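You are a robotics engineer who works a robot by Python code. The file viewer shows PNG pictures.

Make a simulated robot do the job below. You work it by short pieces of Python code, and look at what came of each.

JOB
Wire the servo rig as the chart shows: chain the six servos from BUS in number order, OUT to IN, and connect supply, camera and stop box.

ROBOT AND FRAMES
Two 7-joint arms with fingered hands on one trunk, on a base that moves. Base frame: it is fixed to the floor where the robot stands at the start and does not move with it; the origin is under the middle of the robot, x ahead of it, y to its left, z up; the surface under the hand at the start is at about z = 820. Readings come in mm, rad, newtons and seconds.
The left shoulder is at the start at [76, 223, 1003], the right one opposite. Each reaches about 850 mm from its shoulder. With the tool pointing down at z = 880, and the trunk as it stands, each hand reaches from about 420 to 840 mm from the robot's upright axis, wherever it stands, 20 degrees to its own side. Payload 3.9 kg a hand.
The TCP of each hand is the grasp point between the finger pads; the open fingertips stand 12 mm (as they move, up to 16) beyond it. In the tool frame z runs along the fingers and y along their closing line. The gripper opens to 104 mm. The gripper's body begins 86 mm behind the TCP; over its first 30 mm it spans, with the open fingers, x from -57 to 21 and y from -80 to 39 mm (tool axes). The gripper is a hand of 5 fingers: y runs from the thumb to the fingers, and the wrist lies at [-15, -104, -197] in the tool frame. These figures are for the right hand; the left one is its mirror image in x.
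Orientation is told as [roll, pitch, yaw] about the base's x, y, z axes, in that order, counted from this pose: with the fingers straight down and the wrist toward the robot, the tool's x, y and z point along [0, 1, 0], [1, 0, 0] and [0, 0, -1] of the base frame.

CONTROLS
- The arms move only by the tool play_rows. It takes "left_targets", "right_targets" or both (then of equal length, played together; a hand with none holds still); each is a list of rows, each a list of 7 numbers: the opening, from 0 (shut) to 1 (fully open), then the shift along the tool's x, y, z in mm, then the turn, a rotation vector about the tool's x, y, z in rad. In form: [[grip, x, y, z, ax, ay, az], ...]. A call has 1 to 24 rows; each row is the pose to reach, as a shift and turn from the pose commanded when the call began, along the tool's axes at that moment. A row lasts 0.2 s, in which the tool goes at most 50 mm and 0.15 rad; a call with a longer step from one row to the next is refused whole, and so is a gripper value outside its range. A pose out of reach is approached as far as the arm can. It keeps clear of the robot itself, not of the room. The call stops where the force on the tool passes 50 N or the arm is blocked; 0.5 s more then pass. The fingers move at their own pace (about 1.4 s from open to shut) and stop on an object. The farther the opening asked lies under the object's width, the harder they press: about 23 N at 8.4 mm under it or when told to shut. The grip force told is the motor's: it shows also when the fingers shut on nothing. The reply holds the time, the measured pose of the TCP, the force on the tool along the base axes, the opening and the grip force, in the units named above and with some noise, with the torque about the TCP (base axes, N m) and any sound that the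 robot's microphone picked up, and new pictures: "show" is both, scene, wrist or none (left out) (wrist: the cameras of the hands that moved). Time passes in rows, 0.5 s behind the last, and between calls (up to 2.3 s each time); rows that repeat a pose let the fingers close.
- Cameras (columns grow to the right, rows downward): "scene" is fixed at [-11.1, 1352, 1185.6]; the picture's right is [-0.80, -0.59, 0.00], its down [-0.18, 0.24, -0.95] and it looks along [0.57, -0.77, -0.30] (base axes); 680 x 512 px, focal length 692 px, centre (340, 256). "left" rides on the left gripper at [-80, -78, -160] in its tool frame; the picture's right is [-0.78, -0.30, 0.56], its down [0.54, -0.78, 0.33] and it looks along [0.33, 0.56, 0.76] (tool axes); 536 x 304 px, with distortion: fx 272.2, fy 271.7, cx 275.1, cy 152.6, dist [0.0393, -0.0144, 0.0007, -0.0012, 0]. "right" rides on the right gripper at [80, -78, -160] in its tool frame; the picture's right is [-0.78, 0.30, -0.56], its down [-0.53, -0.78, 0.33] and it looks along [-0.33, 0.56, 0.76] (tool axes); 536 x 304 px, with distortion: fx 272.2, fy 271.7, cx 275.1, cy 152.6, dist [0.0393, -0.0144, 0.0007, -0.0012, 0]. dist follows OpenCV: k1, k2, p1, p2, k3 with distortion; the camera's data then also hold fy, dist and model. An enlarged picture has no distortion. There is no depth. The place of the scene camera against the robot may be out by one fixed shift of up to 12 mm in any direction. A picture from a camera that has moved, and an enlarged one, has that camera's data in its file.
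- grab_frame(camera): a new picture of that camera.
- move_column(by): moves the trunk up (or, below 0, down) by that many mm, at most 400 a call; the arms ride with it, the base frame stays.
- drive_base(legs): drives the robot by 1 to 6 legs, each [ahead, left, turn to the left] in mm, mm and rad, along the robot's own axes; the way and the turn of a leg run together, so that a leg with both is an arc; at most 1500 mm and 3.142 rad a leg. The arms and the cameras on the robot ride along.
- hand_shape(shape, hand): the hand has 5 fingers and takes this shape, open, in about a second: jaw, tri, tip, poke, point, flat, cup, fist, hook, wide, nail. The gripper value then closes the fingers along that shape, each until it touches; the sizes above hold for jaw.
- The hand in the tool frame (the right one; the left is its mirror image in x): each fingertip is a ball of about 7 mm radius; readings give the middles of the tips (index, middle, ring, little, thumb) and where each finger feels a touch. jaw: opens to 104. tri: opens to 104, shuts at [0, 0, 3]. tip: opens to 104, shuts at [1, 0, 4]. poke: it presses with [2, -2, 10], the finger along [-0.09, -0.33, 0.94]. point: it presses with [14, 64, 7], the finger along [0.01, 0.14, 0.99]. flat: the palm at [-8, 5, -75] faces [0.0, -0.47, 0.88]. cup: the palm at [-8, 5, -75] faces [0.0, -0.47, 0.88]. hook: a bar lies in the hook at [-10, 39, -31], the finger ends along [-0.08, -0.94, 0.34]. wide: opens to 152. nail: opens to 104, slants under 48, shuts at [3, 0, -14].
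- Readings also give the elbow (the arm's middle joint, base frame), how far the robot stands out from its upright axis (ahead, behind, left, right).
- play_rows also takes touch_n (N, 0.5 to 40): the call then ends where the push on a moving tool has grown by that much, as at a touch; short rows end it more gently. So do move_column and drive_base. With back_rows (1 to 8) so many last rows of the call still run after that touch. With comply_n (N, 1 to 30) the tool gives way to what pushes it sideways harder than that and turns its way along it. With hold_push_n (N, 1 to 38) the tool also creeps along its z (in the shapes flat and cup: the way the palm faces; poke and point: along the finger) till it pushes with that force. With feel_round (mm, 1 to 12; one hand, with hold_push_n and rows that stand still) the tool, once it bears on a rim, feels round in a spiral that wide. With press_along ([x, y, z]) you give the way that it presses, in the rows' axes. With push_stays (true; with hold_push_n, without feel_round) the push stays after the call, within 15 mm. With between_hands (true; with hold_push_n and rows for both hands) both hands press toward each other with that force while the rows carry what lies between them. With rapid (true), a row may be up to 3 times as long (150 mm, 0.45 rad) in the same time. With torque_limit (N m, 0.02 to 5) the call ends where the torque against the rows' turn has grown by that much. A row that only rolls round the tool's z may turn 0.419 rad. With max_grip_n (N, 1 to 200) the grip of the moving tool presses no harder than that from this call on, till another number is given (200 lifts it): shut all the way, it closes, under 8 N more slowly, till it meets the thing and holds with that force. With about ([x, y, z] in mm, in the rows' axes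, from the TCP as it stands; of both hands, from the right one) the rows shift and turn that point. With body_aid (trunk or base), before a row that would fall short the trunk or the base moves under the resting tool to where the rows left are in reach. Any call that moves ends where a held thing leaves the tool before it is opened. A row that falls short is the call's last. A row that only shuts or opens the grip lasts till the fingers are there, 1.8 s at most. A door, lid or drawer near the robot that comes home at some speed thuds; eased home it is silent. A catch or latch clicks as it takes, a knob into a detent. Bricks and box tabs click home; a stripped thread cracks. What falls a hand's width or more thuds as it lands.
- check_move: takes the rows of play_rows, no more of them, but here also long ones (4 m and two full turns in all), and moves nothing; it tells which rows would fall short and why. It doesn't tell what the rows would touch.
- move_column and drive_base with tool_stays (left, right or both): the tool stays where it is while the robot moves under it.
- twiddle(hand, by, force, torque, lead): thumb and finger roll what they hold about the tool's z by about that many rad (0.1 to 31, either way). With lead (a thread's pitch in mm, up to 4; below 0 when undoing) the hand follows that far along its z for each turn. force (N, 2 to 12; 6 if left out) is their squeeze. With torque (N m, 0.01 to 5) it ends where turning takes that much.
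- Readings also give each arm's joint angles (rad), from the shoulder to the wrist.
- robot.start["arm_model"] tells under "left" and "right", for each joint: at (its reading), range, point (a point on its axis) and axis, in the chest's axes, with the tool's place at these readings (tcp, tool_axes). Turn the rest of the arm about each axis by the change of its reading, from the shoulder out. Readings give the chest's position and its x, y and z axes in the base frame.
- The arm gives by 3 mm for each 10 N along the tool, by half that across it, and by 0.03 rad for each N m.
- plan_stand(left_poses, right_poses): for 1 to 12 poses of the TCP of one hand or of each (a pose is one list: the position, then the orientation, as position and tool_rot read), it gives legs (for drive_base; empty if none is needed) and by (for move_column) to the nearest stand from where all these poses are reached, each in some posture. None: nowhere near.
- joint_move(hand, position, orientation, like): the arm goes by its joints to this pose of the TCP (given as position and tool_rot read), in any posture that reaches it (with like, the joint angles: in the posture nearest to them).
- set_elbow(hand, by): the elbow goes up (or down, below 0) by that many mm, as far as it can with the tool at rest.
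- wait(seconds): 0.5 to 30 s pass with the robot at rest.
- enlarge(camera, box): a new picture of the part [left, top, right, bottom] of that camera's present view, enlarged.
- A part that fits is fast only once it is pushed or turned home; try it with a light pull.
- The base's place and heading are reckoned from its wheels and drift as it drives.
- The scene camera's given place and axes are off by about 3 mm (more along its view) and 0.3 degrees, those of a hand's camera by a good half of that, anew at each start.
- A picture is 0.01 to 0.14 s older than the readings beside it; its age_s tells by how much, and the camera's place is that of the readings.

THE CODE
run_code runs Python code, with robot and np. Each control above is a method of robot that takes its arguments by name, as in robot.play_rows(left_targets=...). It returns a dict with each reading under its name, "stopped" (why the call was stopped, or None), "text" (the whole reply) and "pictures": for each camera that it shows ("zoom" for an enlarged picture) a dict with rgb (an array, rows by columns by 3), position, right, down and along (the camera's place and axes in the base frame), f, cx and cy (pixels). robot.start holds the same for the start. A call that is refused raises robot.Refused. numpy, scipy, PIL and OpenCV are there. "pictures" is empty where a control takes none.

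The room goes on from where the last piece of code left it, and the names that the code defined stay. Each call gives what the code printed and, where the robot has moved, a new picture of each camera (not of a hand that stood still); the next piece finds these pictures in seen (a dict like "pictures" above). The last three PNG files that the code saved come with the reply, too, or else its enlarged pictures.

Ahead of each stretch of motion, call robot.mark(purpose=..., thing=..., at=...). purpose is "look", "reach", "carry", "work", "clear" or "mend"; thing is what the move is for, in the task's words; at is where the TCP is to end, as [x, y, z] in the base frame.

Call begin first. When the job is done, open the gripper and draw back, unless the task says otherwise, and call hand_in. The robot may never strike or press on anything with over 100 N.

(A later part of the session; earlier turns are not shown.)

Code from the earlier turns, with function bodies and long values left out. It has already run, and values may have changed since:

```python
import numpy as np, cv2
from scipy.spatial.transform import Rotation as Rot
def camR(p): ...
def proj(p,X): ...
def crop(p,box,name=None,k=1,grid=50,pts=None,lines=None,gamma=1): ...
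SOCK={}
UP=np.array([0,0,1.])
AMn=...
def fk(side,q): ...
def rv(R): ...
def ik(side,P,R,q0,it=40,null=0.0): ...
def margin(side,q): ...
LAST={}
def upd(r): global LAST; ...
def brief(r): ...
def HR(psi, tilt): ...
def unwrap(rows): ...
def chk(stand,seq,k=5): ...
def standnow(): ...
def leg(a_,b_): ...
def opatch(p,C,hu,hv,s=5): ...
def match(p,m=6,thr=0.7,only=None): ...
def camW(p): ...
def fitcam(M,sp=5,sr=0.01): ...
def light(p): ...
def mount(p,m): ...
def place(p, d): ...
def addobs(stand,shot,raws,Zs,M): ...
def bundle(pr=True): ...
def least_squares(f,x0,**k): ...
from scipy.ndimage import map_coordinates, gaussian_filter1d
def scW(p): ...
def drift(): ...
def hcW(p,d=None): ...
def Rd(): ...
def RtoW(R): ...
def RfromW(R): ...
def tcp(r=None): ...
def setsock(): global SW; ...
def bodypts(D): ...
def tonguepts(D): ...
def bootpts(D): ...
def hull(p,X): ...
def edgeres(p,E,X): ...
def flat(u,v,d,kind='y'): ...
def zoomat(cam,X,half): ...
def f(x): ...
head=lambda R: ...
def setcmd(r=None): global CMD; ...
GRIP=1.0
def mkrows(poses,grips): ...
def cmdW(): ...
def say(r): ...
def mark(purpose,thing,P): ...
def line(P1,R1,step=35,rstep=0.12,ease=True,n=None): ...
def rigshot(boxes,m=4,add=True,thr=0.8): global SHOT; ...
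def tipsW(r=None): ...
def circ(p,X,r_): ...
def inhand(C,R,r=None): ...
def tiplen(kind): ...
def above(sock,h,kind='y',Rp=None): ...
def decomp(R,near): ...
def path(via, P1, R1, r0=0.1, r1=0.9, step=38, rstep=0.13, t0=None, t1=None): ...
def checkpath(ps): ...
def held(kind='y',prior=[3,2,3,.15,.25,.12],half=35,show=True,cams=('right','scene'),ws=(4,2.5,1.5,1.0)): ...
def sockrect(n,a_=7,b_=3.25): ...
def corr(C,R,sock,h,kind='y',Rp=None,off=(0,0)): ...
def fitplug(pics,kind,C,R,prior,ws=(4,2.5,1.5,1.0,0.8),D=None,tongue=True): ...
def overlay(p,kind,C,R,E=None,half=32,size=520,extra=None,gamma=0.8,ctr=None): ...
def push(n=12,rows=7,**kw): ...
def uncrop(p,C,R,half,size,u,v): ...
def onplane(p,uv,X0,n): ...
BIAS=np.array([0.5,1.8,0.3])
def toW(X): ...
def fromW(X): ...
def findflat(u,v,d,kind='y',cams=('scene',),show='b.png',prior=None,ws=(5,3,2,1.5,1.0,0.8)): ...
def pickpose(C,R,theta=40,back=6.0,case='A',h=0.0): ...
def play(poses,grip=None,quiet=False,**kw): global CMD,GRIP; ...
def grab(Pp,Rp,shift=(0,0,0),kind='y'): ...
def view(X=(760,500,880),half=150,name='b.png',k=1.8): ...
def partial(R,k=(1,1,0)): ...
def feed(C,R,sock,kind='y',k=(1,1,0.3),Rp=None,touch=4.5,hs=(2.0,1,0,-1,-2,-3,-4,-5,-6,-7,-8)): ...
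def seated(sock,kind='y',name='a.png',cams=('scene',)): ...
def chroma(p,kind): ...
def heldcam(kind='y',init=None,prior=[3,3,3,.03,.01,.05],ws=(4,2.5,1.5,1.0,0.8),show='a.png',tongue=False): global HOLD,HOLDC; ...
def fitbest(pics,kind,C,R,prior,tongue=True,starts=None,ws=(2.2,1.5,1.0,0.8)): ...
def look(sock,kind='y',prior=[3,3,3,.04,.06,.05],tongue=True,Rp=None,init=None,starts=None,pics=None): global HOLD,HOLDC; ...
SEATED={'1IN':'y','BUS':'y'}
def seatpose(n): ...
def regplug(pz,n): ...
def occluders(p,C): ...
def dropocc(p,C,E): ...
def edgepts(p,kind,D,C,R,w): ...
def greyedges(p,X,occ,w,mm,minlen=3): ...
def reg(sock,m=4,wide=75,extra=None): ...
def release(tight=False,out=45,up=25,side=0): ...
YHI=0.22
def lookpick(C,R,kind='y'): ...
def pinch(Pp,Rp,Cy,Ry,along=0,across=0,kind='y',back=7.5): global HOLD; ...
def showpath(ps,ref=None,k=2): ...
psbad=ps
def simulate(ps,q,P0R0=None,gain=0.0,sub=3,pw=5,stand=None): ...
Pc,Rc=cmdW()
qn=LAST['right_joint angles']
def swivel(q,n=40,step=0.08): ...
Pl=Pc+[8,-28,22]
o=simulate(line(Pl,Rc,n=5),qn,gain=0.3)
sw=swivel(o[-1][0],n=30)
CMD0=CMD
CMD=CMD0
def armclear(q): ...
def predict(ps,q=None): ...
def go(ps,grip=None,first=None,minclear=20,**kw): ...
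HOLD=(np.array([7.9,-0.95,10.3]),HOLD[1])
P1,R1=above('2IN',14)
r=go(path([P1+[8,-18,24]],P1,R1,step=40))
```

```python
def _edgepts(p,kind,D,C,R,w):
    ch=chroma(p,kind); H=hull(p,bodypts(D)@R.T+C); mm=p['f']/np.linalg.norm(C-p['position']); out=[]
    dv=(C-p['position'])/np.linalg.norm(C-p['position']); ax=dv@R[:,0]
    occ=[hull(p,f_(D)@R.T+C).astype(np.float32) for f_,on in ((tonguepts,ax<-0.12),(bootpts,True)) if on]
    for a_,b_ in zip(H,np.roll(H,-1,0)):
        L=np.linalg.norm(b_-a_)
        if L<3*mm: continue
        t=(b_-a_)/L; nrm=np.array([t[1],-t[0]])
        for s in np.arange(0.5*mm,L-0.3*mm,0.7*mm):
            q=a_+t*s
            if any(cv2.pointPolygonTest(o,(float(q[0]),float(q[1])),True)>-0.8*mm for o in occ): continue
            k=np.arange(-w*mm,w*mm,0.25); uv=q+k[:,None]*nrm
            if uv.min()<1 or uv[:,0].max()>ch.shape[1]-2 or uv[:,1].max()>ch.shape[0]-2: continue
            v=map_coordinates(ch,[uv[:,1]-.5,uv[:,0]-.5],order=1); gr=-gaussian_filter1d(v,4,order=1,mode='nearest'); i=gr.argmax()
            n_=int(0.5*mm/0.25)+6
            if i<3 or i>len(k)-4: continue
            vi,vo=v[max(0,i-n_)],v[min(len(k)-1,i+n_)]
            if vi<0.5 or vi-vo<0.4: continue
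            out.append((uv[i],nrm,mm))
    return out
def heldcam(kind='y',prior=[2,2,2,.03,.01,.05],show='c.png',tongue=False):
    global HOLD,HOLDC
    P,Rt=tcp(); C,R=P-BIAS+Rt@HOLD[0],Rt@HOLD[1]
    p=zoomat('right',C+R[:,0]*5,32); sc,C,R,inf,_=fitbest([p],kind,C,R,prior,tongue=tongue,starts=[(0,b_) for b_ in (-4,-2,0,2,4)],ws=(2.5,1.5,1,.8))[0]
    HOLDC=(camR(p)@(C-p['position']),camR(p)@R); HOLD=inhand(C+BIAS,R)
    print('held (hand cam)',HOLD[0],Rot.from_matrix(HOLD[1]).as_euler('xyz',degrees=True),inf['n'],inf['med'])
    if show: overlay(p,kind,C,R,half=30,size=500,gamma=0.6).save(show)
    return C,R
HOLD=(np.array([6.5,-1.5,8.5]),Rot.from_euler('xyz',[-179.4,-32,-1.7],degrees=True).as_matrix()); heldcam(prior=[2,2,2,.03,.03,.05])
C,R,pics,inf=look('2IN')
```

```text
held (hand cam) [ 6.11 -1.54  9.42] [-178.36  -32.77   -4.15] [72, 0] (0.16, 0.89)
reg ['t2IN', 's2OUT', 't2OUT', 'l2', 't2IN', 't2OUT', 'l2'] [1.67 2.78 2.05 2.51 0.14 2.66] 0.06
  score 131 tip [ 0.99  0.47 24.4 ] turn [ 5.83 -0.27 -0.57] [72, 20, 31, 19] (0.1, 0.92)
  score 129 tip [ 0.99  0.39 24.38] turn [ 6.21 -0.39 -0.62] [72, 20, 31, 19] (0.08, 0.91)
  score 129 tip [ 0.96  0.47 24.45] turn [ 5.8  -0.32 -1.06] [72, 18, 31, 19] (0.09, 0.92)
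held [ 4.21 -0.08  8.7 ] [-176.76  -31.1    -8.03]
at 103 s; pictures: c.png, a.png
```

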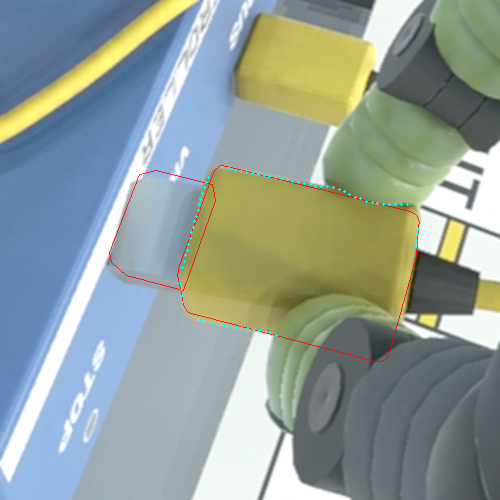

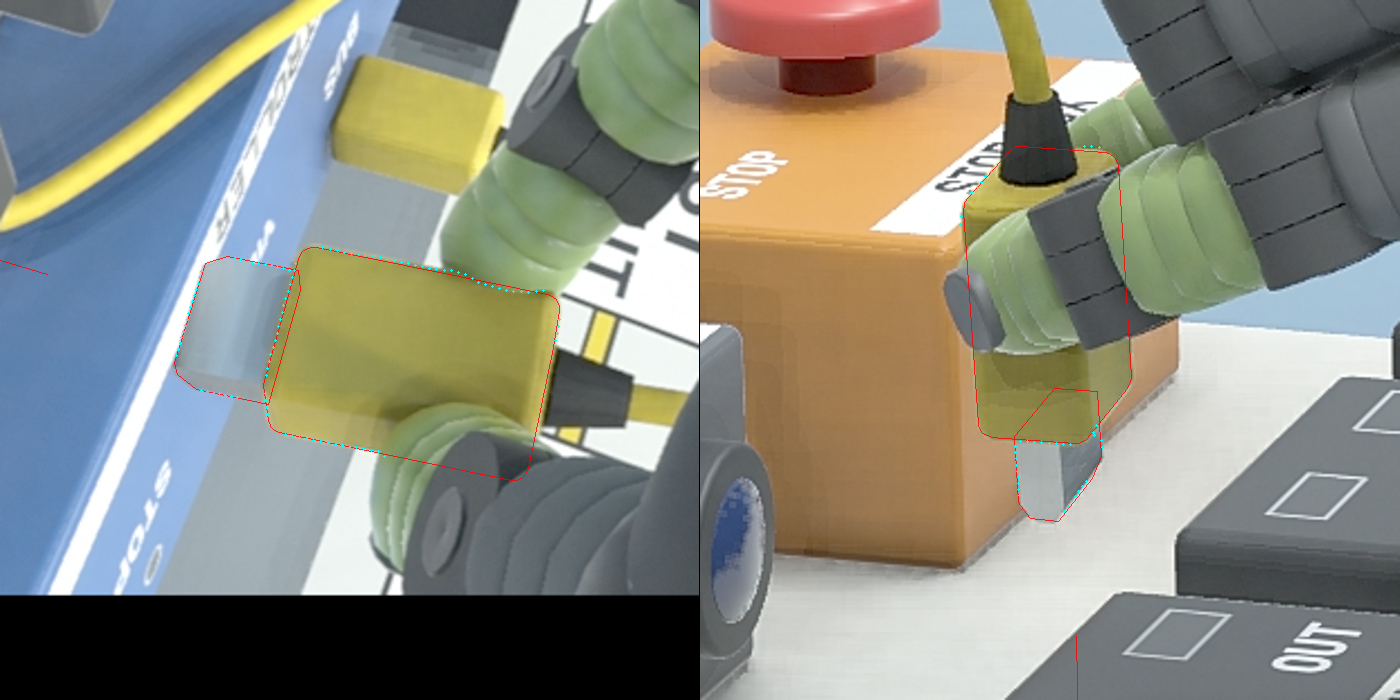

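```python
def chroma(p,kind):
    k='chr4_%s%.2f'%(kind,YHI)
    if k not in p:
        I=cv2.GaussianBlur(p['rgb'].astype(np.float32),(0,0),0.7); s=I.sum(2)+30; R_,G_,B_=I[...,0],I[...,1],I[...,2]
        p[k]={'y':lambda:np.clip((R_-B_-2.5*np.maximum(0,G_-R_-0.02*s)-4*np.maximum(0,R_-G_-0.08*s))/s,-0.02,YHI)/YHI,'r':lambda:np.clip((R_-G_-3*np.maximum(0,G_-B_-0.03*s))/s,0,0.2)/0.2,'g':lambda:np.clip((G_-np.maximum(R_*1.5,B_))/s,0,0.1)/0.1,'w':lambda:np.clip(I.min(2)/np.maximum(I.max(2),1)-0.7,0,0.2)/0.2*np.clip((s-180)/120,0,1)}[kind]()
    return p[k]
NEAR=[(a_,0) for a_ in (-3,-1.5,0,1.5,3)]
mark('work','second yellow cable plug into servo 2 IN',corr(C,R,'2IN',-9)[0])
r=go(line(*corr(C,R,'2IN',2.8,Rp=partial(R,(1,1,0.5))),n=5))
C,R,pics,inf=look('2IN',starts=NEAR)
```

```text
rows 5 arm clearance 27 joint margin 0.46 lowest elbow 865 end q [-0.55  0.93  1.51  1.5   1.99 -1.27 -1.99] [326. 419. 865.]
t 104.7 stop: None | W [745.89 458.53 900.9 ] err [-0.21  0.76  1.36] [-0.27  0.22  0.3 ] F [ 0.19 -0.07 -0.7 ] w 12.3 g 10.6 q [-0.679, 0.944, 1.527, 1.496, 2.086, -1.211, -2.033] elb [315. 412. 887.]
    right_touch : [[2.2, 8.0, 4.4], None, None, None, [-0.1, -8.5, 2.7]]
    right joints allow a turn about the tool's z of : [2.094, -1.745]
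    stops so far : 2
reg ['t2IN', 't2OUT', 't2IN', 't2OUT', 't2IN'] [ 1.52  3.36  0.72  2.24 -0.66  0.09] 0.05
  score 157 tip [ 0.07 -0.01  2.91] turn [ 0.8  -0.11 -1.28] [73, 48, 35, 20] (0.1, 0.89)
  score 155 tip [ 0.07 -0.01  2.92] turn [ 0.8 -0.1 -1.3] [73, 48, 35, 20] (0.1, 0.88)
  score 155 tip [ 0.07 -0.01  2.91] turn [ 0.81 -0.11 -1.26] [73, 48, 35, 20] (0.1, 0.88)
held [ 5.01 -0.67  9.62] [-177.13  -31.17   -8.64]
at 105 s; pictures: scene, right, a.png
```

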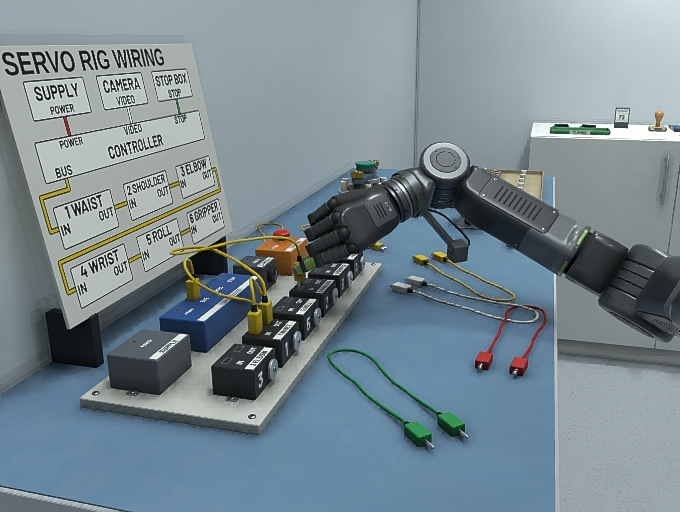

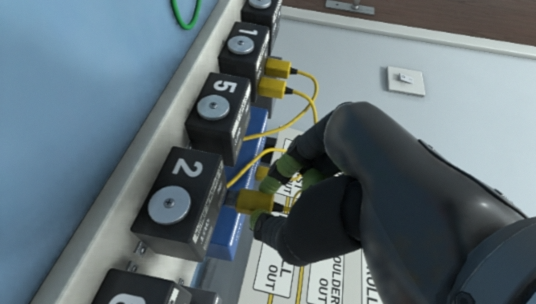

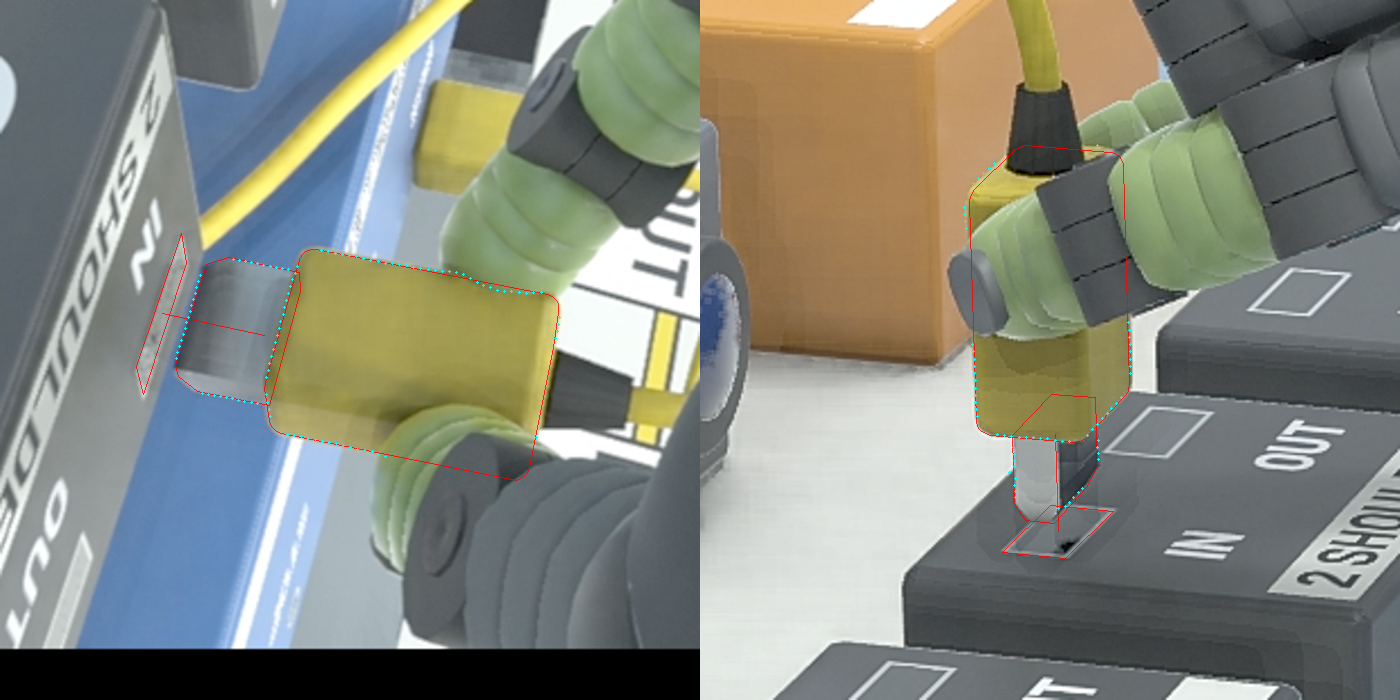

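```python
Pc,Rc=cmdW(); o,cl,mg=predict(line(Pc-UP*22,Rc,n=4)); print('clearance',cl,armclear(LAST['right_joint angles']),o[-1][1])
if cl>12:
    d=feed(C,R,'2IN',k=(0.7,0.7,0.3))
    pb=zoomat('scene',SOCK['2IN']+UP*10,30); c_=proj(pb,SOCK['2IN']+UP*10)[0]; crop(pb,[c_[0]-110,c_[1]-110,c_[0]+110,c_[1]+110],'a.png',k=3,gamma=0.55,grid=0)
```

```text
clearance 21.69753609941388 42.776793057101344 [318.95 419.44 861.88]
t 107.6 stop: stopped in row 11 (right hand): the force on the tool changed by as much as was asked; the commanded pose now lies on the row's line, as far along as the tool got | W [746.05 458.68 892.7 ] err [0.29 0.5  2.72] [ 0.07 -0.27 -0.06] F [0.06 0.73 1.2 ] w 11.4 g 22.8 q [-0.66, 0.927, 1.503, 1.501, 2.084, -1.196, -2.04] elb [313. 415. 879.]
    right_touch : [[1.2, 9.2, 2.6], None, None, None, [-1.7, -7.1, 1.7]]
    right joints allow a turn about the tool's z of : [2.094, -1.92]
    stops so far : 2
    stopped in row 11 (right hand) : the force on the tool changed by as much as was asked; the commanded pose now lies on the row's line, as far along as the tool got
depth by arm -5.3
at 108 s; pictures: scene, right, a.png
```

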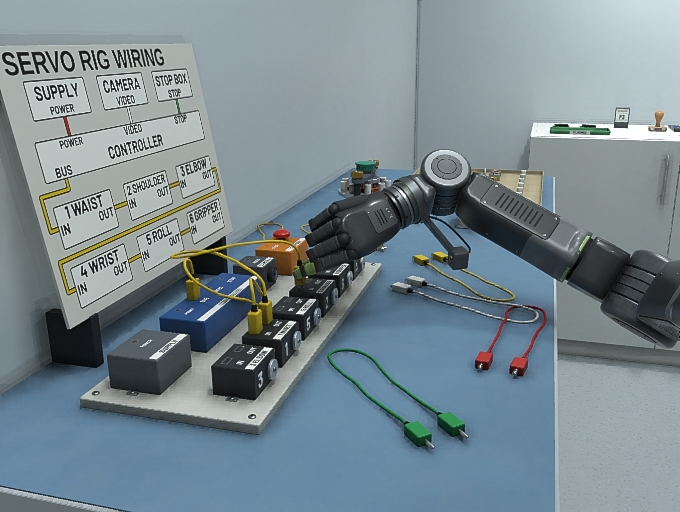

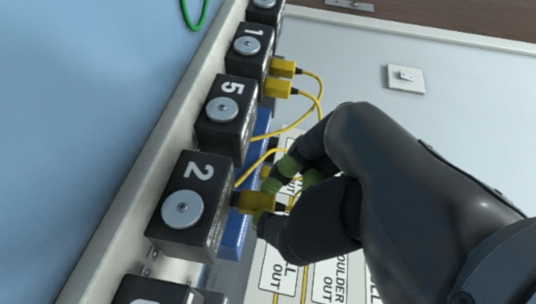

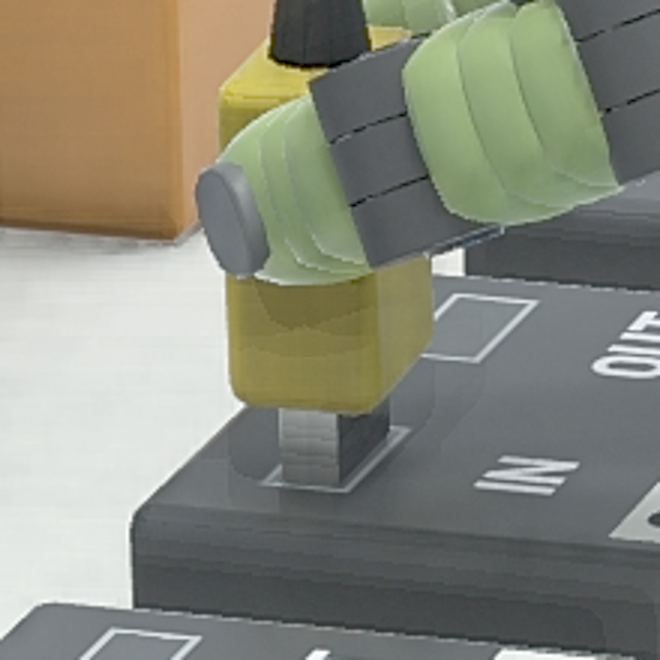

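```python
r=push(14,rows=10); g_,_=seated('2IN',name=None)
if 'snap' in str(r.get('heard')) and g_<0.7:
    SEATED['2IN']='y'; mark('clear','yellow cable plug in servo 2 IN',cmdW()[0]+[-40,0,40])
    r=go(release(out=40,up=40),grip=0.22,minclear=10); seated('2IN')
Cy,Ry=findflat(640,171.6,-49.8,show=None)
Pp,Rp=pickpose(Cy,Ry,33,8.0,'A'); print(Pp,decomp(Rp,80))
ps=path([[670,380,965],[640,240,930],Pp+[0,5,55]],Pp+UP*16,Rp,r0=0.0,r1=0.92,rstep=0.146); o,cl,mg=predict(ps); print(len(ps),cl,mg,checkpath(ps)[:200])
for (q,e) in o[::3]+o[-1:]: print(q,e.round(),round(armclear(q)))
pw=view((790,520,890),140)
```

```text
t 109.8 stop: None | W [744.76 458.95 885.6 ] err [-1.29  0.27 -7.1 ] [-0.01 -0.63 -0.02] F [-0.61 -1.91 12.7 ] w 12.1 g 23.6 q [-0.639, 0.911, 1.475, 1.504, 2.084, -1.185, -2.066] elb [310. 420. 874.]
    right_mean force : [-1.15, 0.07, 8.41]
    right_touch : [[0.1, 9.9, 3.0], None, None, None, [-2.9, -6.9, 2.0]]
    right joints allow a turn about the tool's z of : [2.094, -1.92]
    heard : snap
    stops so far : 2
2IN gap 0.51 [39, 0] (0.13, 0.87)
rows 6 arm clearance 30 joint margin 0.53 lowest elbow 861 end q [-0.59  0.87  1.65  1.62  2.   -1.34 -1.9 ] [301. 419. 862.]
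t 111.5 stop: None | W [703.63 456.72 924.9 ] err [ 0.77 -2.23 -7.05] [-0.11  0.57  0.01] F [0.62 0.51 0.7 ] w 21.2 g 0.1 q [-0.703, 0.855, 1.639, 1.614, 2.077, -1.267, -1.948] elb [285. 414. 880.]
    right joints allow a turn about the tool's z of : [1.396, -1.92]
    stops so far : 2
2IN gap 0.39 [86, 0] (0.06, 0.94)
plug [639.   172.59 827.74] -49.2 [76, 6] (0.05, 1.0)
[632.06 181.39 834.3 ] (np.float64(-49.19449458533518), np.float64(33.0), array([0., 0., 0.]))
31 9.626104476056653 0.09408009031889386 every row is in reach
[-0.74  0.84  1.71  1.67  1.99 -1.24 -1.79] [277. 410. 884.] 74
[-0.86  0.84  1.85  1.81  1.65 -1.2  -1.23] [265. 403. 907.] 107
[-0.9   0.9   1.92  1.84  1.33 -1.34 -0.72] [282. 399. 922.] 111
[-0.87  1.    1.92  1.79  1.09 -1.54 -0.34] [313. 400. 929.] 97
[-0.81  1.08  1.9   1.69  0.89 -1.71 -0.02] [340. 404. 932.] 81
[-0.74  1.13  1.87  1.58  0.73 -1.82  0.28] [359. 408. 931.] 70
[-0.67  1.15  1.84  1.5   0.58 -1.88  0.58] [368. 412. 926.] 61
[-0.59  1.14  1.78  1.46  0.43 -1.9   0.92] [372. 415. 917.] 51
[-0.51  1.12  1.7   1.44  0.28 -1.91  1.29] [374. 419. 905.] 40
[-0.43  1.11  1.56  1.37  0.1  -1.9   1.69] [378. 424. 894.] 28
[-0.35  1.06  1.37  1.32  0.02 -1.86  1.97] [377. 432. 873.] 10
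[-0.35  1.06  1.37  1.32  0.02 -1.86  1.97] [377. 432. 873.] 10
at 112 s; pictures: scene, right, a.png, b.png
```

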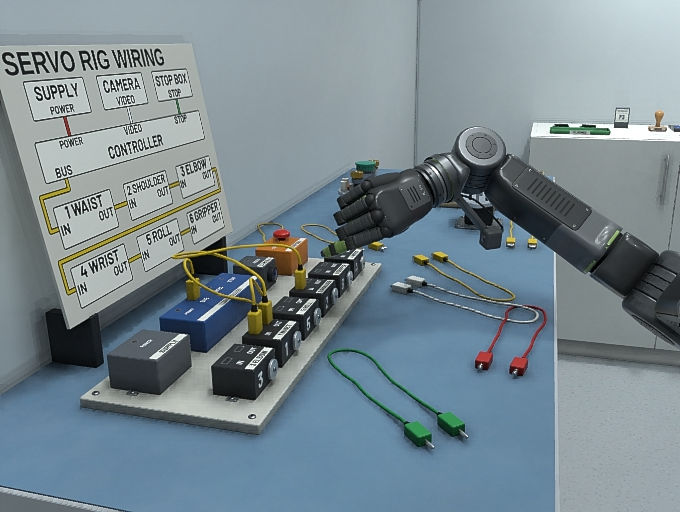

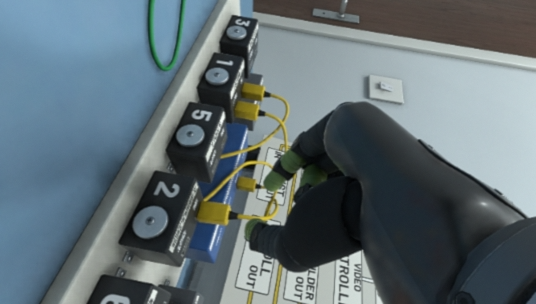

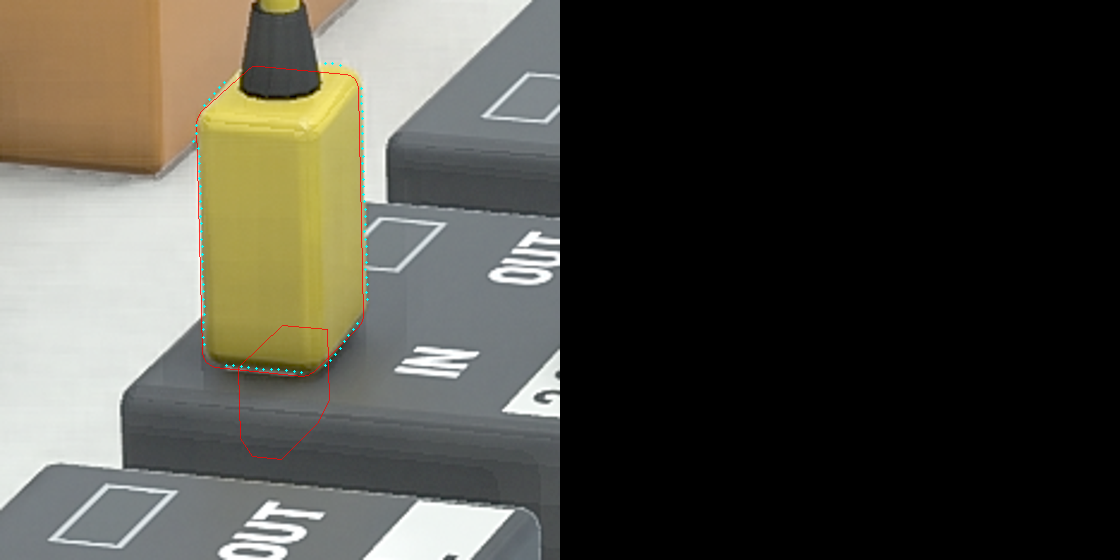

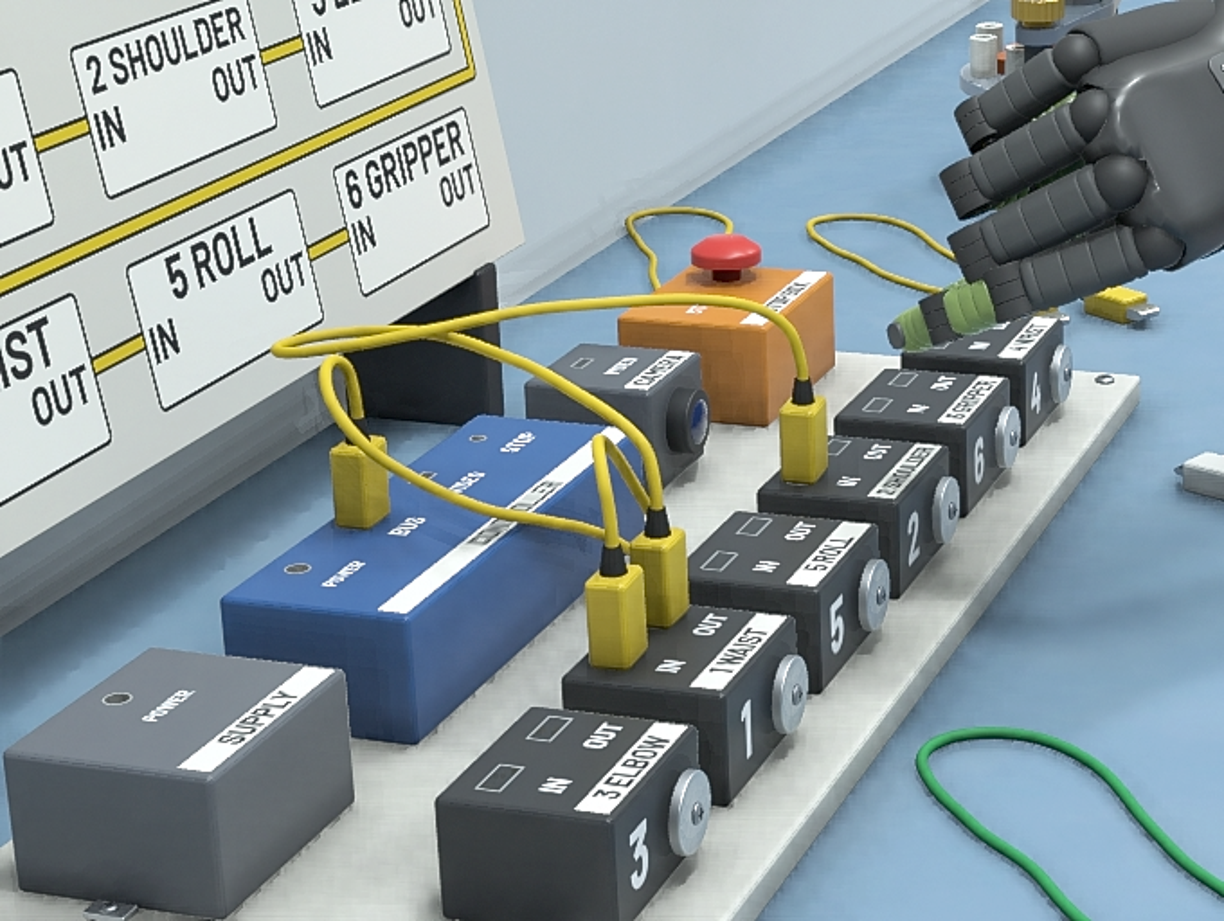

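```python
def chestW(): return toW(LAST['chest position']),RtoW(Rot.from_matrix(np.array(LAST['chest axes']).T).as_matrix())
def ikW(P,R,q0,null=0.0):
    c,Cm=chestW(); q,e,pp=ik('right',Cm.T@(np.array(P)-c),Cm.T@R,q0,it=60,null=null); return q,e,Cm@pp[3]+c
def jsim(qa,qb,n=12):
    c,Cm=chestW(); Pa=Cm@fk('right',qa)[0]+c; Pb=Cm@fk('right',qb)[0]+c
    for t in np.linspace(0,1,n+1):
        q=np.array(qa)+(np.array(qb)-qa)*t; p,R_,pp,_=fk('right',q); P=Cm@p+c; R_=Cm@R_; d=Pb-Pa; s=np.clip((P-Pa)@d/(d@d),0,1)
        print(round(t,2),'tcp',P.round(),'off line',round(np.linalg.norm(P-Pa-d*s)),'elbow',(Cm@pp[3]+c).round(),'cam',(P+R_@[80,-78,-160]).round(),'clear',round(armclear(q)))
qn=np.array(LAST['right_joint angles'])
Ph3=Pp+[0,0,90]
for q0 in ([1.6,2.0,-1.2,1.4,0.9,-1.7,2.5],[1.2,2.0,-0.7,1.4,1.0,-1.7,2.4]):
    qb,e,el=ikW(Ph3,Rp,q0); print(qb,e,el); jsim(qn,qb)
```

```text
[ 1.52  2.05 -1.2   1.29  0.83 -1.73  2.36] 2.4842713417074417e-06 [ 338.61  400.46 1040.3 ]
0.0 tcp [703. 455. 924.] off line 0 elbow [286. 412. 878.] cam [524. 378. 928.] clear 61
0.08 tcp [731. 516. 875.] off line 83 elbow [334. 423. 866.] cam [559. 437. 922.] clear 22
0.17 tcp [747. 573. 847.] off line 147 elbow [379. 435. 867.] cam [593. 496. 938.] clear 2
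0.25 tcp [758. 615. 835.] off line 191 elbow [418. 447. 880.] cam [626. 553. 965.] clear 0
0.33 tcp [766. 638. 834.] off line 214 elbow [449. 457. 902.] cam [660. 605. 994.] clear 22
0.42 tcp [775. 642. 840.] off line 217 elbow [469. 462. 931.] cam [ 695.  647. 1018.] clear 40
0.5 tcp [786. 625. 853.] off line 202 elbow [478. 464. 963.] cam [ 734.  668. 1036.] clear 60
0.58 tcp [797. 587. 871.] off line 170 elbow [476. 460. 994.] cam [ 773.  659. 1051.] clear 82
0.67 tcp [802. 528. 892.] off line 126 elbow [ 463.  452. 1022.] cam [ 807.  615. 1067.] clear 102
0.75 tcp [794. 450. 914.] off line 91 elbow [ 441.  440. 1042.] cam [ 822.  538. 1086.] clear 117
0.83 tcp [765. 359. 931.] off line 84 elbow [ 411.  427. 1053.] cam [ 807.  439. 1104.] clear 124
0.92 tcp [711. 265. 937.] off line 56 elbow [ 376.  413. 1053.] cam [ 757.  336. 1113.] clear 121
1.0 tcp [632. 181. 924.] off line 0 elbow [ 339.  400. 1040.] cam [ 678.  248. 1102.] clear 116
[ 1.28  2.1  -1.17  1.29  1.01 -1.62  2.44] 3.901112935595795e-06 [ 337.3   407.62 1076.72]
0.0 tcp [703. 455. 924.] off line 0 elbow [286. 412. 878.] cam [524. 378. 928.] clear 61
0.08 tcp [730. 518. 875.] off line 84 elbow [333. 421. 869.] cam [559. 438. 923.] clear 25
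0.17 tcp [745. 575. 845.] off line 150 elbow [377. 432. 872.] cam [592. 497. 938.] clear 7
0.25 tcp [753. 618. 829.] off line 195 elbow [415. 443. 886.] cam [626. 555. 963.] clear 6
0.33 tcp [758. 644. 823.] off line 221 elbow [445. 452. 908.] cam [661. 608. 988.] clear 12
0.42 tcp [766. 650. 824.] off line 228 elbow [465. 458. 936.] cam [ 698.  650. 1007.] clear 23
0.5 tcp [776. 635. 831.] off line 215 elbow [475. 461. 968.] cam [ 737.  672. 1018.] clear 37
0.58 tcp [787. 599. 843.] off line 185 elbow [ 475.  459. 1000.] cam [ 778.  664. 1026.] clear 54
0.67 tcp [795. 541. 860.] off line 141 elbow [ 463.  453. 1030.] cam [ 813.  620. 1037.] clear 72
0.75 tcp [791. 463. 881.] off line 98 elbow [ 443.  444. 1055.] cam [ 829.  544. 1055.] clear 88
0.83 tcp [766. 371. 903.] off line 84 elbow [ 413.  432. 1073.] cam [ 815.  444. 1078.] clear 100
0.92 tcp [714. 273. 920.] off line 56 elbow [ 378.  419. 1080.] cam [ 763.  339. 1097.] clear 106
1.0 tcp [632. 181. 924.] off line 0 elbow [ 337.  408. 1077.] cam [ 678.  248. 1102.] clear 116
at 112 s; pictures: none, as the robot has not moved
```

```python
def simulate(ps,q,P0R0=None,gain=0.5,sub=3,zone=0.35):
    c,Cm=chestW(); rg=AMn['right']['rg']
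    q=np.array(q,float); p,R_,_,_=fk('right',q); Pa,Ra=Cm@p+c,Cm@R_; out=[]; off=Pa-(P0R0 or cmdW())[0]
    for P,R in ps:
        w=rv(Ra.T@R); Pb=P+off
        for k in range(1,sub+1):
            Pt=Cm.T@(Pa+(Pb-Pa)*k/sub-c); Rt=Cm.T@Ra@Rot.from_rotvec(w*k/sub).as_matrix()
            for it in range(2):
                p,r_,pp,ax=fk('right',q); e=np.r_[(Pt-p)/300,rv(Rt@r_.T)]; J=np.vstack([np.cross(ax,p-pp).T/300,ax.T]); Ji=J.T@np.linalg.inv(J@J.T+1e-4*np.eye(6)); dq=Ji@e
                if gain and it==0:
                    g=np.maximum(0,zone-(q-rg[:,0]))-np.maximum(0,zone-(rg[:,1]-q)); g[3]=0; dq+=(np.eye(7)-Ji@J)@g*gain/sub
                q=np.clip(q+dq,rg[:,0],rg[:,1])
        Pa,Ra=Pb,R; out.append((q.copy(),Cm@fk('right',q)[2][3]+c))
    return out
for g_ in (0,0.2,0.5,1.0):
    o=simulate(psbad,[-0.677,1.902,0.649,1.248,2.69,-1.04,-0.565],(np.array([776.7,801.6,832.5]),None),gain=g_); print(g_,o[-4][0],o[-3][0])
def predict(ps,q=None,P0=None):
    res_=[]
    for g_ in (0.0,0.5):
        o=simulate(ps,LAST['right_joint angles'] if q is None else q,None if P0 is None else (P0,None),gain=g_); res_.append((o,min(armclear(q_) for q_,e in o),min(margin('right',q_).min() for q_,e in o)))
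    return min(res_,key=lambda x:x[1])
def chainsim(legs,q,gain=0.2,pr=4):
    # legs: list of (via,P,R,kwargs); simulates from the present commanded pose
    global CMD
    keep=CMD
    try:
        for via,P,R,kw in legs:
            ps=path(via,P,R,**kw); o=simulate(ps,q,gain=gain); q=o[-1][0]
            print(len(ps),'rows; clear',round(min(armclear(a) for a,e in o)),'margin',round(min(margin('right',a).min() for a,e in o),2),'elbow z',[int(e[2]) for a,e in o[::pr]],'end',q,o[-1][1].round())
            CMD=(fromW(P),RfromW(R))
    finally: CMD=keep
    return q
L3_=[([[670,380,965],[640,240,930],Pp+[0,5,55]],Pp,Rp,dict(r0=0,r1=.9,rstep=.146)),([Pp+[0,3,35],[680,300,930],[722,425,925]],SOCK['2OUT']+[-5,0,17],HR(180,-57),dict(r0=.05,r1=.9,rstep=.146))]
chainsim(L3_,qn)
sw=swivel(qn,n=30)
for q,e,er in sw[-1][2:12:3]: print(q,e.round()); chainsim(L3_,q)
```

```text
0 [ 0.38  1.22  1.43  1.07  1.3  -1.9  -2.11] [ 0.39  1.07  1.4   1.32  1.32 -1.9  -1.99]
0.2 [ 0.32  1.22  1.44  1.07  1.34 -1.87 -2.11] [ 0.32  1.08  1.42  1.32  1.36 -1.87 -1.98]
0.5 [ 0.24  1.22  1.47  1.07  1.38 -1.85 -2.1 ] [ 0.23  1.08  1.44  1.32  1.42 -1.83 -1.97]
1.0 [ 0.15  1.22  1.5   1.07  1.44 -1.81 -2.1 ] [ 0.13  1.09  1.46  1.32  1.48 -1.77 -1.97]
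31 rows; clear 46 margin 0.05 elbow z [888, 938, 959, 959, 953, 942, 931, 921] end [-0.69  1.07  1.41  1.32  0.3  -1.8   2.2 ] [350. 411. 908.]
33 rows; clear 24 margin 0.17 elbow z [914, 927, 942, 950, 946, 930, 906, 880, 868] end [-0.5   0.96  1.51  1.41  1.88 -1.39 -2.08] [337. 423. 868.]
[-0.87  0.85  1.65  1.61  2.2  -1.17 -2.02] [269. 403. 906.]
31 rows; clear 47 margin 0.0 elbow z [918, 963, 969, 965, 956, 944, 932, 922] end [-0.7   1.07  1.41  1.32  0.31 -1.8   2.2 ] [350. 411. 910.]
33 rows; clear 24 margin 0.17 elbow z [916, 928, 943, 950, 946, 930, 906, 880, 868] end [-0.5   0.96  1.51  1.41  1.88 -1.39 -2.08] [337. 423. 868.]
[-1.02  0.84  1.66  1.61  2.34 -1.08 -2.1 ] [257. 397. 935.]
31 rows; clear 47 margin 0.0 elbow z [948, 963, 969, 965, 956, 944, 932, 922] end [-0.7   1.07  1.41  1.32  0.31 -1.8   2.2 ] [350. 411. 910.]
33 rows; clear 24 margin 0.17 elbow z [916, 928, 943, 950, 946, 930, 906, 880, 868] end [-0.5   0.96  1.51  1.41  1.88 -1.39 -2.08] [337. 423. 868.]
[-1.15  0.83  1.66  1.61  2.46 -1.02 -2.18] [250. 394. 960.]
31 rows; clear 48 margin 0.0 elbow z [960, 963, 969, 965, 956, 944, 932, 922] end [-0.7   1.07  1.41  1.32  0.31 -1.8   2.2 ] [350. 411. 910.]
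33 rows; clear 25 margin 0.17 elbow z [916, 928, 943, 951, 946, 930, 906, 881, 868] end [-0.5   0.97  1.51  1.41  1.88 -1.39 -2.08] [337. 422. 868.]
[-1.15  0.83  1.66  1.61  2.47 -1.02 -2.18] [250. 394. 960.]
31 rows; clear 48 margin 0.0 elbow z [960, 963, 969, 965, 956, 945, 933, 923] end [-0.7   1.08  1.41  1.32  0.31 -1.8   2.2 ] [350. 411. 911.]
33 rows; clear 25 margin 0.17 elbow z [917, 929, 943, 951, 946, 930, 906, 881, 868] end [-0.5   0.97  1.51  1.41  1.88 -1.39 -2.08] [338. 422. 869.]
at 112 s; pictures: none, as the robot has not moved
```

```python
Pp,Rp=pickpose(Cy,Ry,28,8.0,'A')
mark('reach','third yellow cable plug',Pp)
ps=path([[672,380,960],[640,240,925],Pp+[0,5,55]],Pp+UP*16,Rp,r0=0.0,r1=0.92,rstep=0.146)
r=go(ps,grip=0.22,first=12)
if r and not r['stopped']: Cy,Ry=lookpick(Cy,Ry)
```

```text
rows 31 arm clearance 60 joint margin 0.0 lowest elbow 888 end q [-0.94  1.14  1.54  1.23  0.49 -1.82  2.19] [357. 405. 949.]
t 114.4 stop: None | W [662.01 341.5  955.1 ] err [ 0.87  0.57 -1.03] [ 0.26  0.28 -0.2 ] F [-0.1   0.57  0.4 ] w 21.1 g 0.0 q [-0.855, 1.049, 1.901, 1.742, 0.942, -1.644, -0.11] elb [329. 403. 932.]
    right joints allow a turn about the tool's z of : [1.222, -1.222]
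    stops so far : 2
t 118.6 stop: None | W [632.86 181.71 851.2 ] err [0.57 0.59 0.63] [ 0.12  0.1  -0.06] F [0.26 0.12 0.5 ] w 21.1 g 0.0 q [-0.613, 1.134, 1.452, 1.234, 0.26, -1.874, 2.046] elb [371. 418. 912.]
    right joints allow a turn about the tool's z of : [1.047, -3.491]
    stops so far : 2
scene sees plug at [639.1  172.57 827.74] -50.0 [76, 0] (0.04, 1.0)
hand camera sees plug at [637.25 169.45 827.73] -49.4 [82, 0] (0.14, 0.9)
tips mid in plug axes: by reading [-9.26  1.97 19.86]  by hand camera [-9.36  3.96 19.56]
at 119 s; pictures: scene, right, a.png
```

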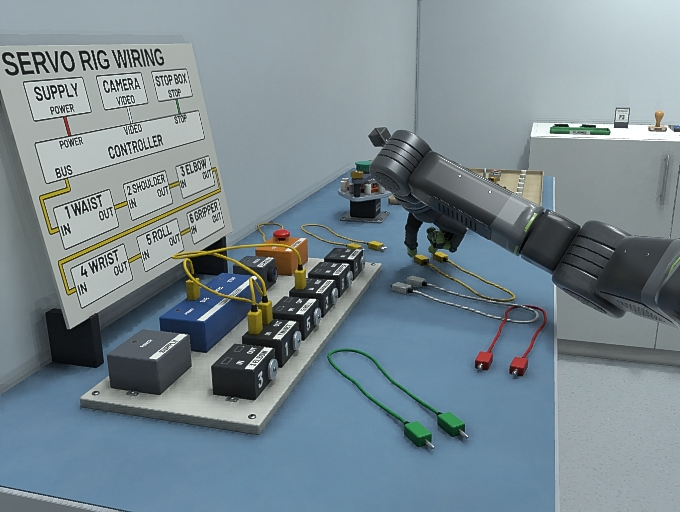

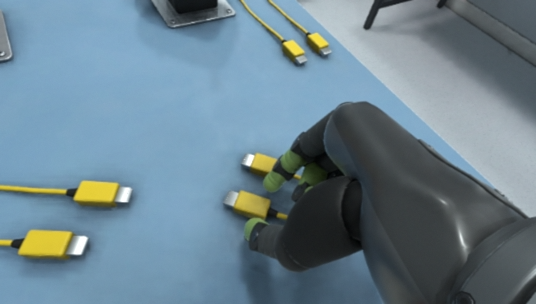

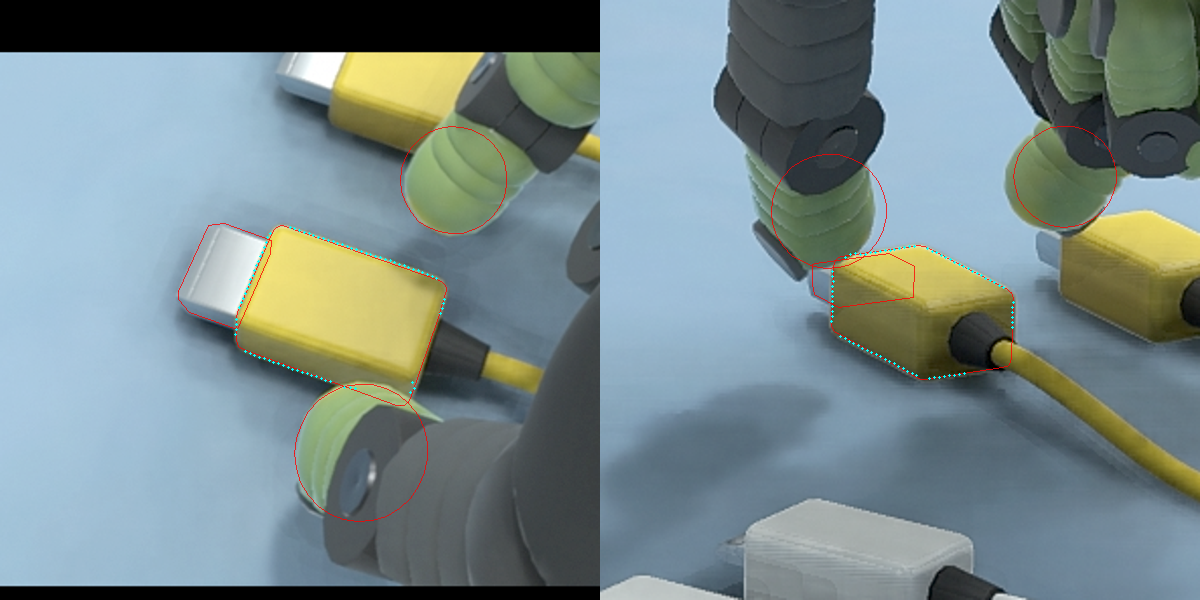

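```python
print(armclear(LAST['right_joint angles']))
pinch(Pp,Rp,Cy,Ry,along=1.3,across=-3.2,back=8)
P,Rt=tcp(); P1,R1=above('2OUT',14); print(P1,decomp(R1,80))
def predict(ps,q=None,P0=None):
    res_=[]
    for g_,zone in ((0.0,0.35),(0.3,0.55)):
        o=simulate(ps,LAST['right_joint angles'] if q is None else q,None if P0 is None else (P0,None),gain=g_,zone=zone); res_.append((o,min(armclear(q_) for q_,e in o),min(margin('right',q_).min() for q_,e in o)))
    return min(res_,key=lambda x:x[1])
ps=path([P+[0,3,38],[668,290,930],P1+[-30,-8,12]],P1,R1,r0=0.05,r1=0.88,rstep=0.146); o,cl,mg=predict(ps+[(P1-UP*30,R1)]); print(len(ps),checkpath(ps)[:200])
for (q,e) in o[::4]+o[-2:]: print(q,e.round(),round(armclear(q)))
```

```text
44.352282691010714
t 121.1 stop: stopped in row 10 (right hand): the force on the tool changed by as much as was asked; the commanded pose now lies on the row's line, as far along as the tool got | W [632.61 177.63 833.3 ] err [ 1.36 -1.02  2.75] [-0.19 -0.16  0.11] F [-0.48 -0.14  0.9 ] w 21.5 g 0.1 q [-0.592, 1.11, 1.407, 1.232, 0.26, -1.838, 2.068] elb [370. 420. 905.]
    right_touch : [None, None, None, None, [-5.1, -19.7, 11.7]]
    right joints allow a turn about the tool's z of : [1.047, -1.92]
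    stops so far : 2
    stopped in row 10 (right hand) : the force on the tool changed by as much as was asked; the commanded pose now lies on the row's line, as far along as the tool got
touch height error -1.3
t 122.8 stop: None | W [632.67 177.5  832.9 ] err [ 0.06 -0.13 -0.4 ] [-0.03  0.12 -0.06] F [ 0.65 -0.25 -0.1 ] w 13.0 g 10.0 q [-0.592, 1.11, 1.407, 1.232, 0.26, -1.838, 2.07] elb [370. 420. 905.]
    right_mean force : [-0.03, -0.01, 0.52]
    right_touch : [[1.6, 6.9, 4.2], None, None, None, [-0.2, -8.8, 3.1]]
    right joints allow a turn about the tool's z of : [1.047, -1.92]
    stops so far : 2
[1.5, 12.4, 3.5] [0.0, -13.8, 1.5]
held (hand cam) [ 4.77 -1.93  9.08] [179.99 -28.49   0.13] [71, 0] (0.13, 0.94)
[745.71 430.66 911.19] (np.float64(180.05698353658136), np.float64(-61.50803060869447), array([ 0.,  0., -0.]))
32 every row is in reach
[-0.62  1.13  1.47  1.24  0.25 -1.87  2.02] [372. 414. 912.] 45
[-0.72  1.12  1.72  1.29  0.39 -1.8   1.38] [360. 408. 923.] 62
[-0.76  1.14  1.82  1.32  0.53 -1.78  0.82] [364. 407. 932.] 68
[-0.76  1.15  1.84  1.4   0.66 -1.75  0.33] [365. 407. 934.] 69
[-0.74  1.1   1.81  1.55  0.81 -1.66 -0.13] [352. 406. 923.] 66
[-0.68  0.99  1.78  1.7   1.01 -1.52 -0.61] [327. 408. 898.] 64
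[-0.59  0.89  1.76  1.75  1.31 -1.41 -1.18] [308. 416. 867.] 56
[-0.46  0.88  1.7   1.62  1.69 -1.46 -1.82] [319. 427. 846.] 33
[-0.36  0.9   1.49  1.46  1.81 -1.41 -2.12] [341. 436. 838.] 1
[-0.38  0.95  1.55  1.45  1.81 -1.44 -2.07] [349. 431. 851.] 10
[-0.36  0.9   1.49  1.46  1.81 -1.41 -2.12] [341. 436. 838.] 1
at 123 s; pictures: scene, right, c.png
```

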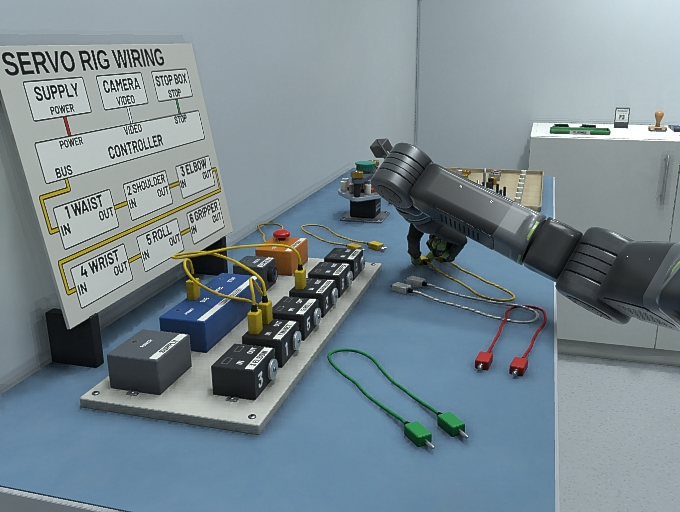

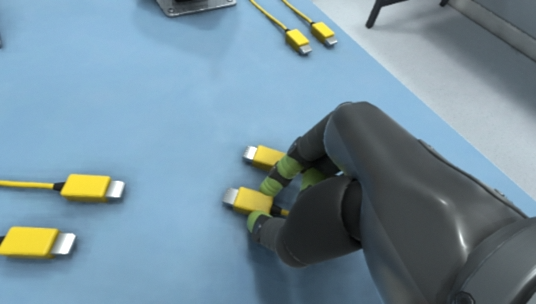

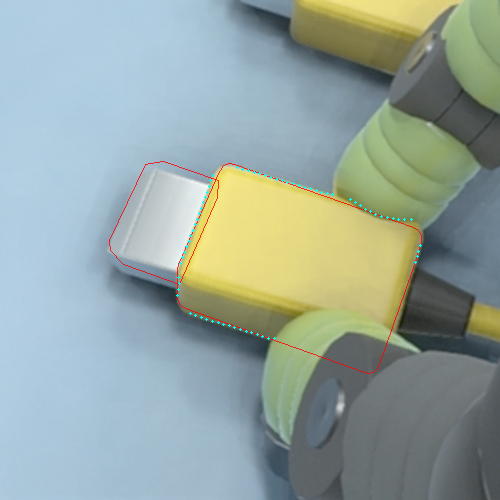

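```python
mark('carry','third yellow cable plug to servo 2 OUT',P1)
r=go(ps[:24])
if r and not r['stopped']:
    rest=path([P1+[-22,-6,10]],P1,R1,r0=0,r1=0.8,rstep=0.14); o,cl,mg=predict(rest+[(P1-UP*30,R1)]); print('clearance without raising',cl)
    if cl<30:
        r=upd(robot.set_elbow(hand='right',by=65)); setcmd(); say(r)
        rest=path([P1+[-22,-6,10]],P1,R1,r0=0,r1=0.8,rstep=0.14); o,cl,mg=predict(rest+[(P1-UP*30,R1)]); print('clearance',cl)
    r=go(rest)
    if r and not r['stopped']: C,R,pics,inf=look('2OUT'); pw=view((700,330,860),170)
```

```text
rows 24 arm clearance 45 joint margin 0.14 lowest elbow 898 end q [-0.79  0.89  1.8   1.76  1.31 -1.31 -1.  ] [288. 404. 898.]
Traceback (most recent call last):
  File "code83", line 3, in <module>
    r=go(ps[:24])
  File "code74", line 20, in go
    r=play(ps[a_:b_],grip=gs[a_:b_],**kw)
  File "code48", line 5, in play
    r=upd(robot.play_rows(right_targets=mkrows(poses,grips),**kw)); GRIP=grips[-1]
          ~~~~~~~~~~~~~~~^^^^^^^^^^^^^^^^^^^^^^^^^^^^^^^^^^^^^^^^
Refused: row 17 steps farther than a row can; nothing moved
at 123 s; pictures: scene
```

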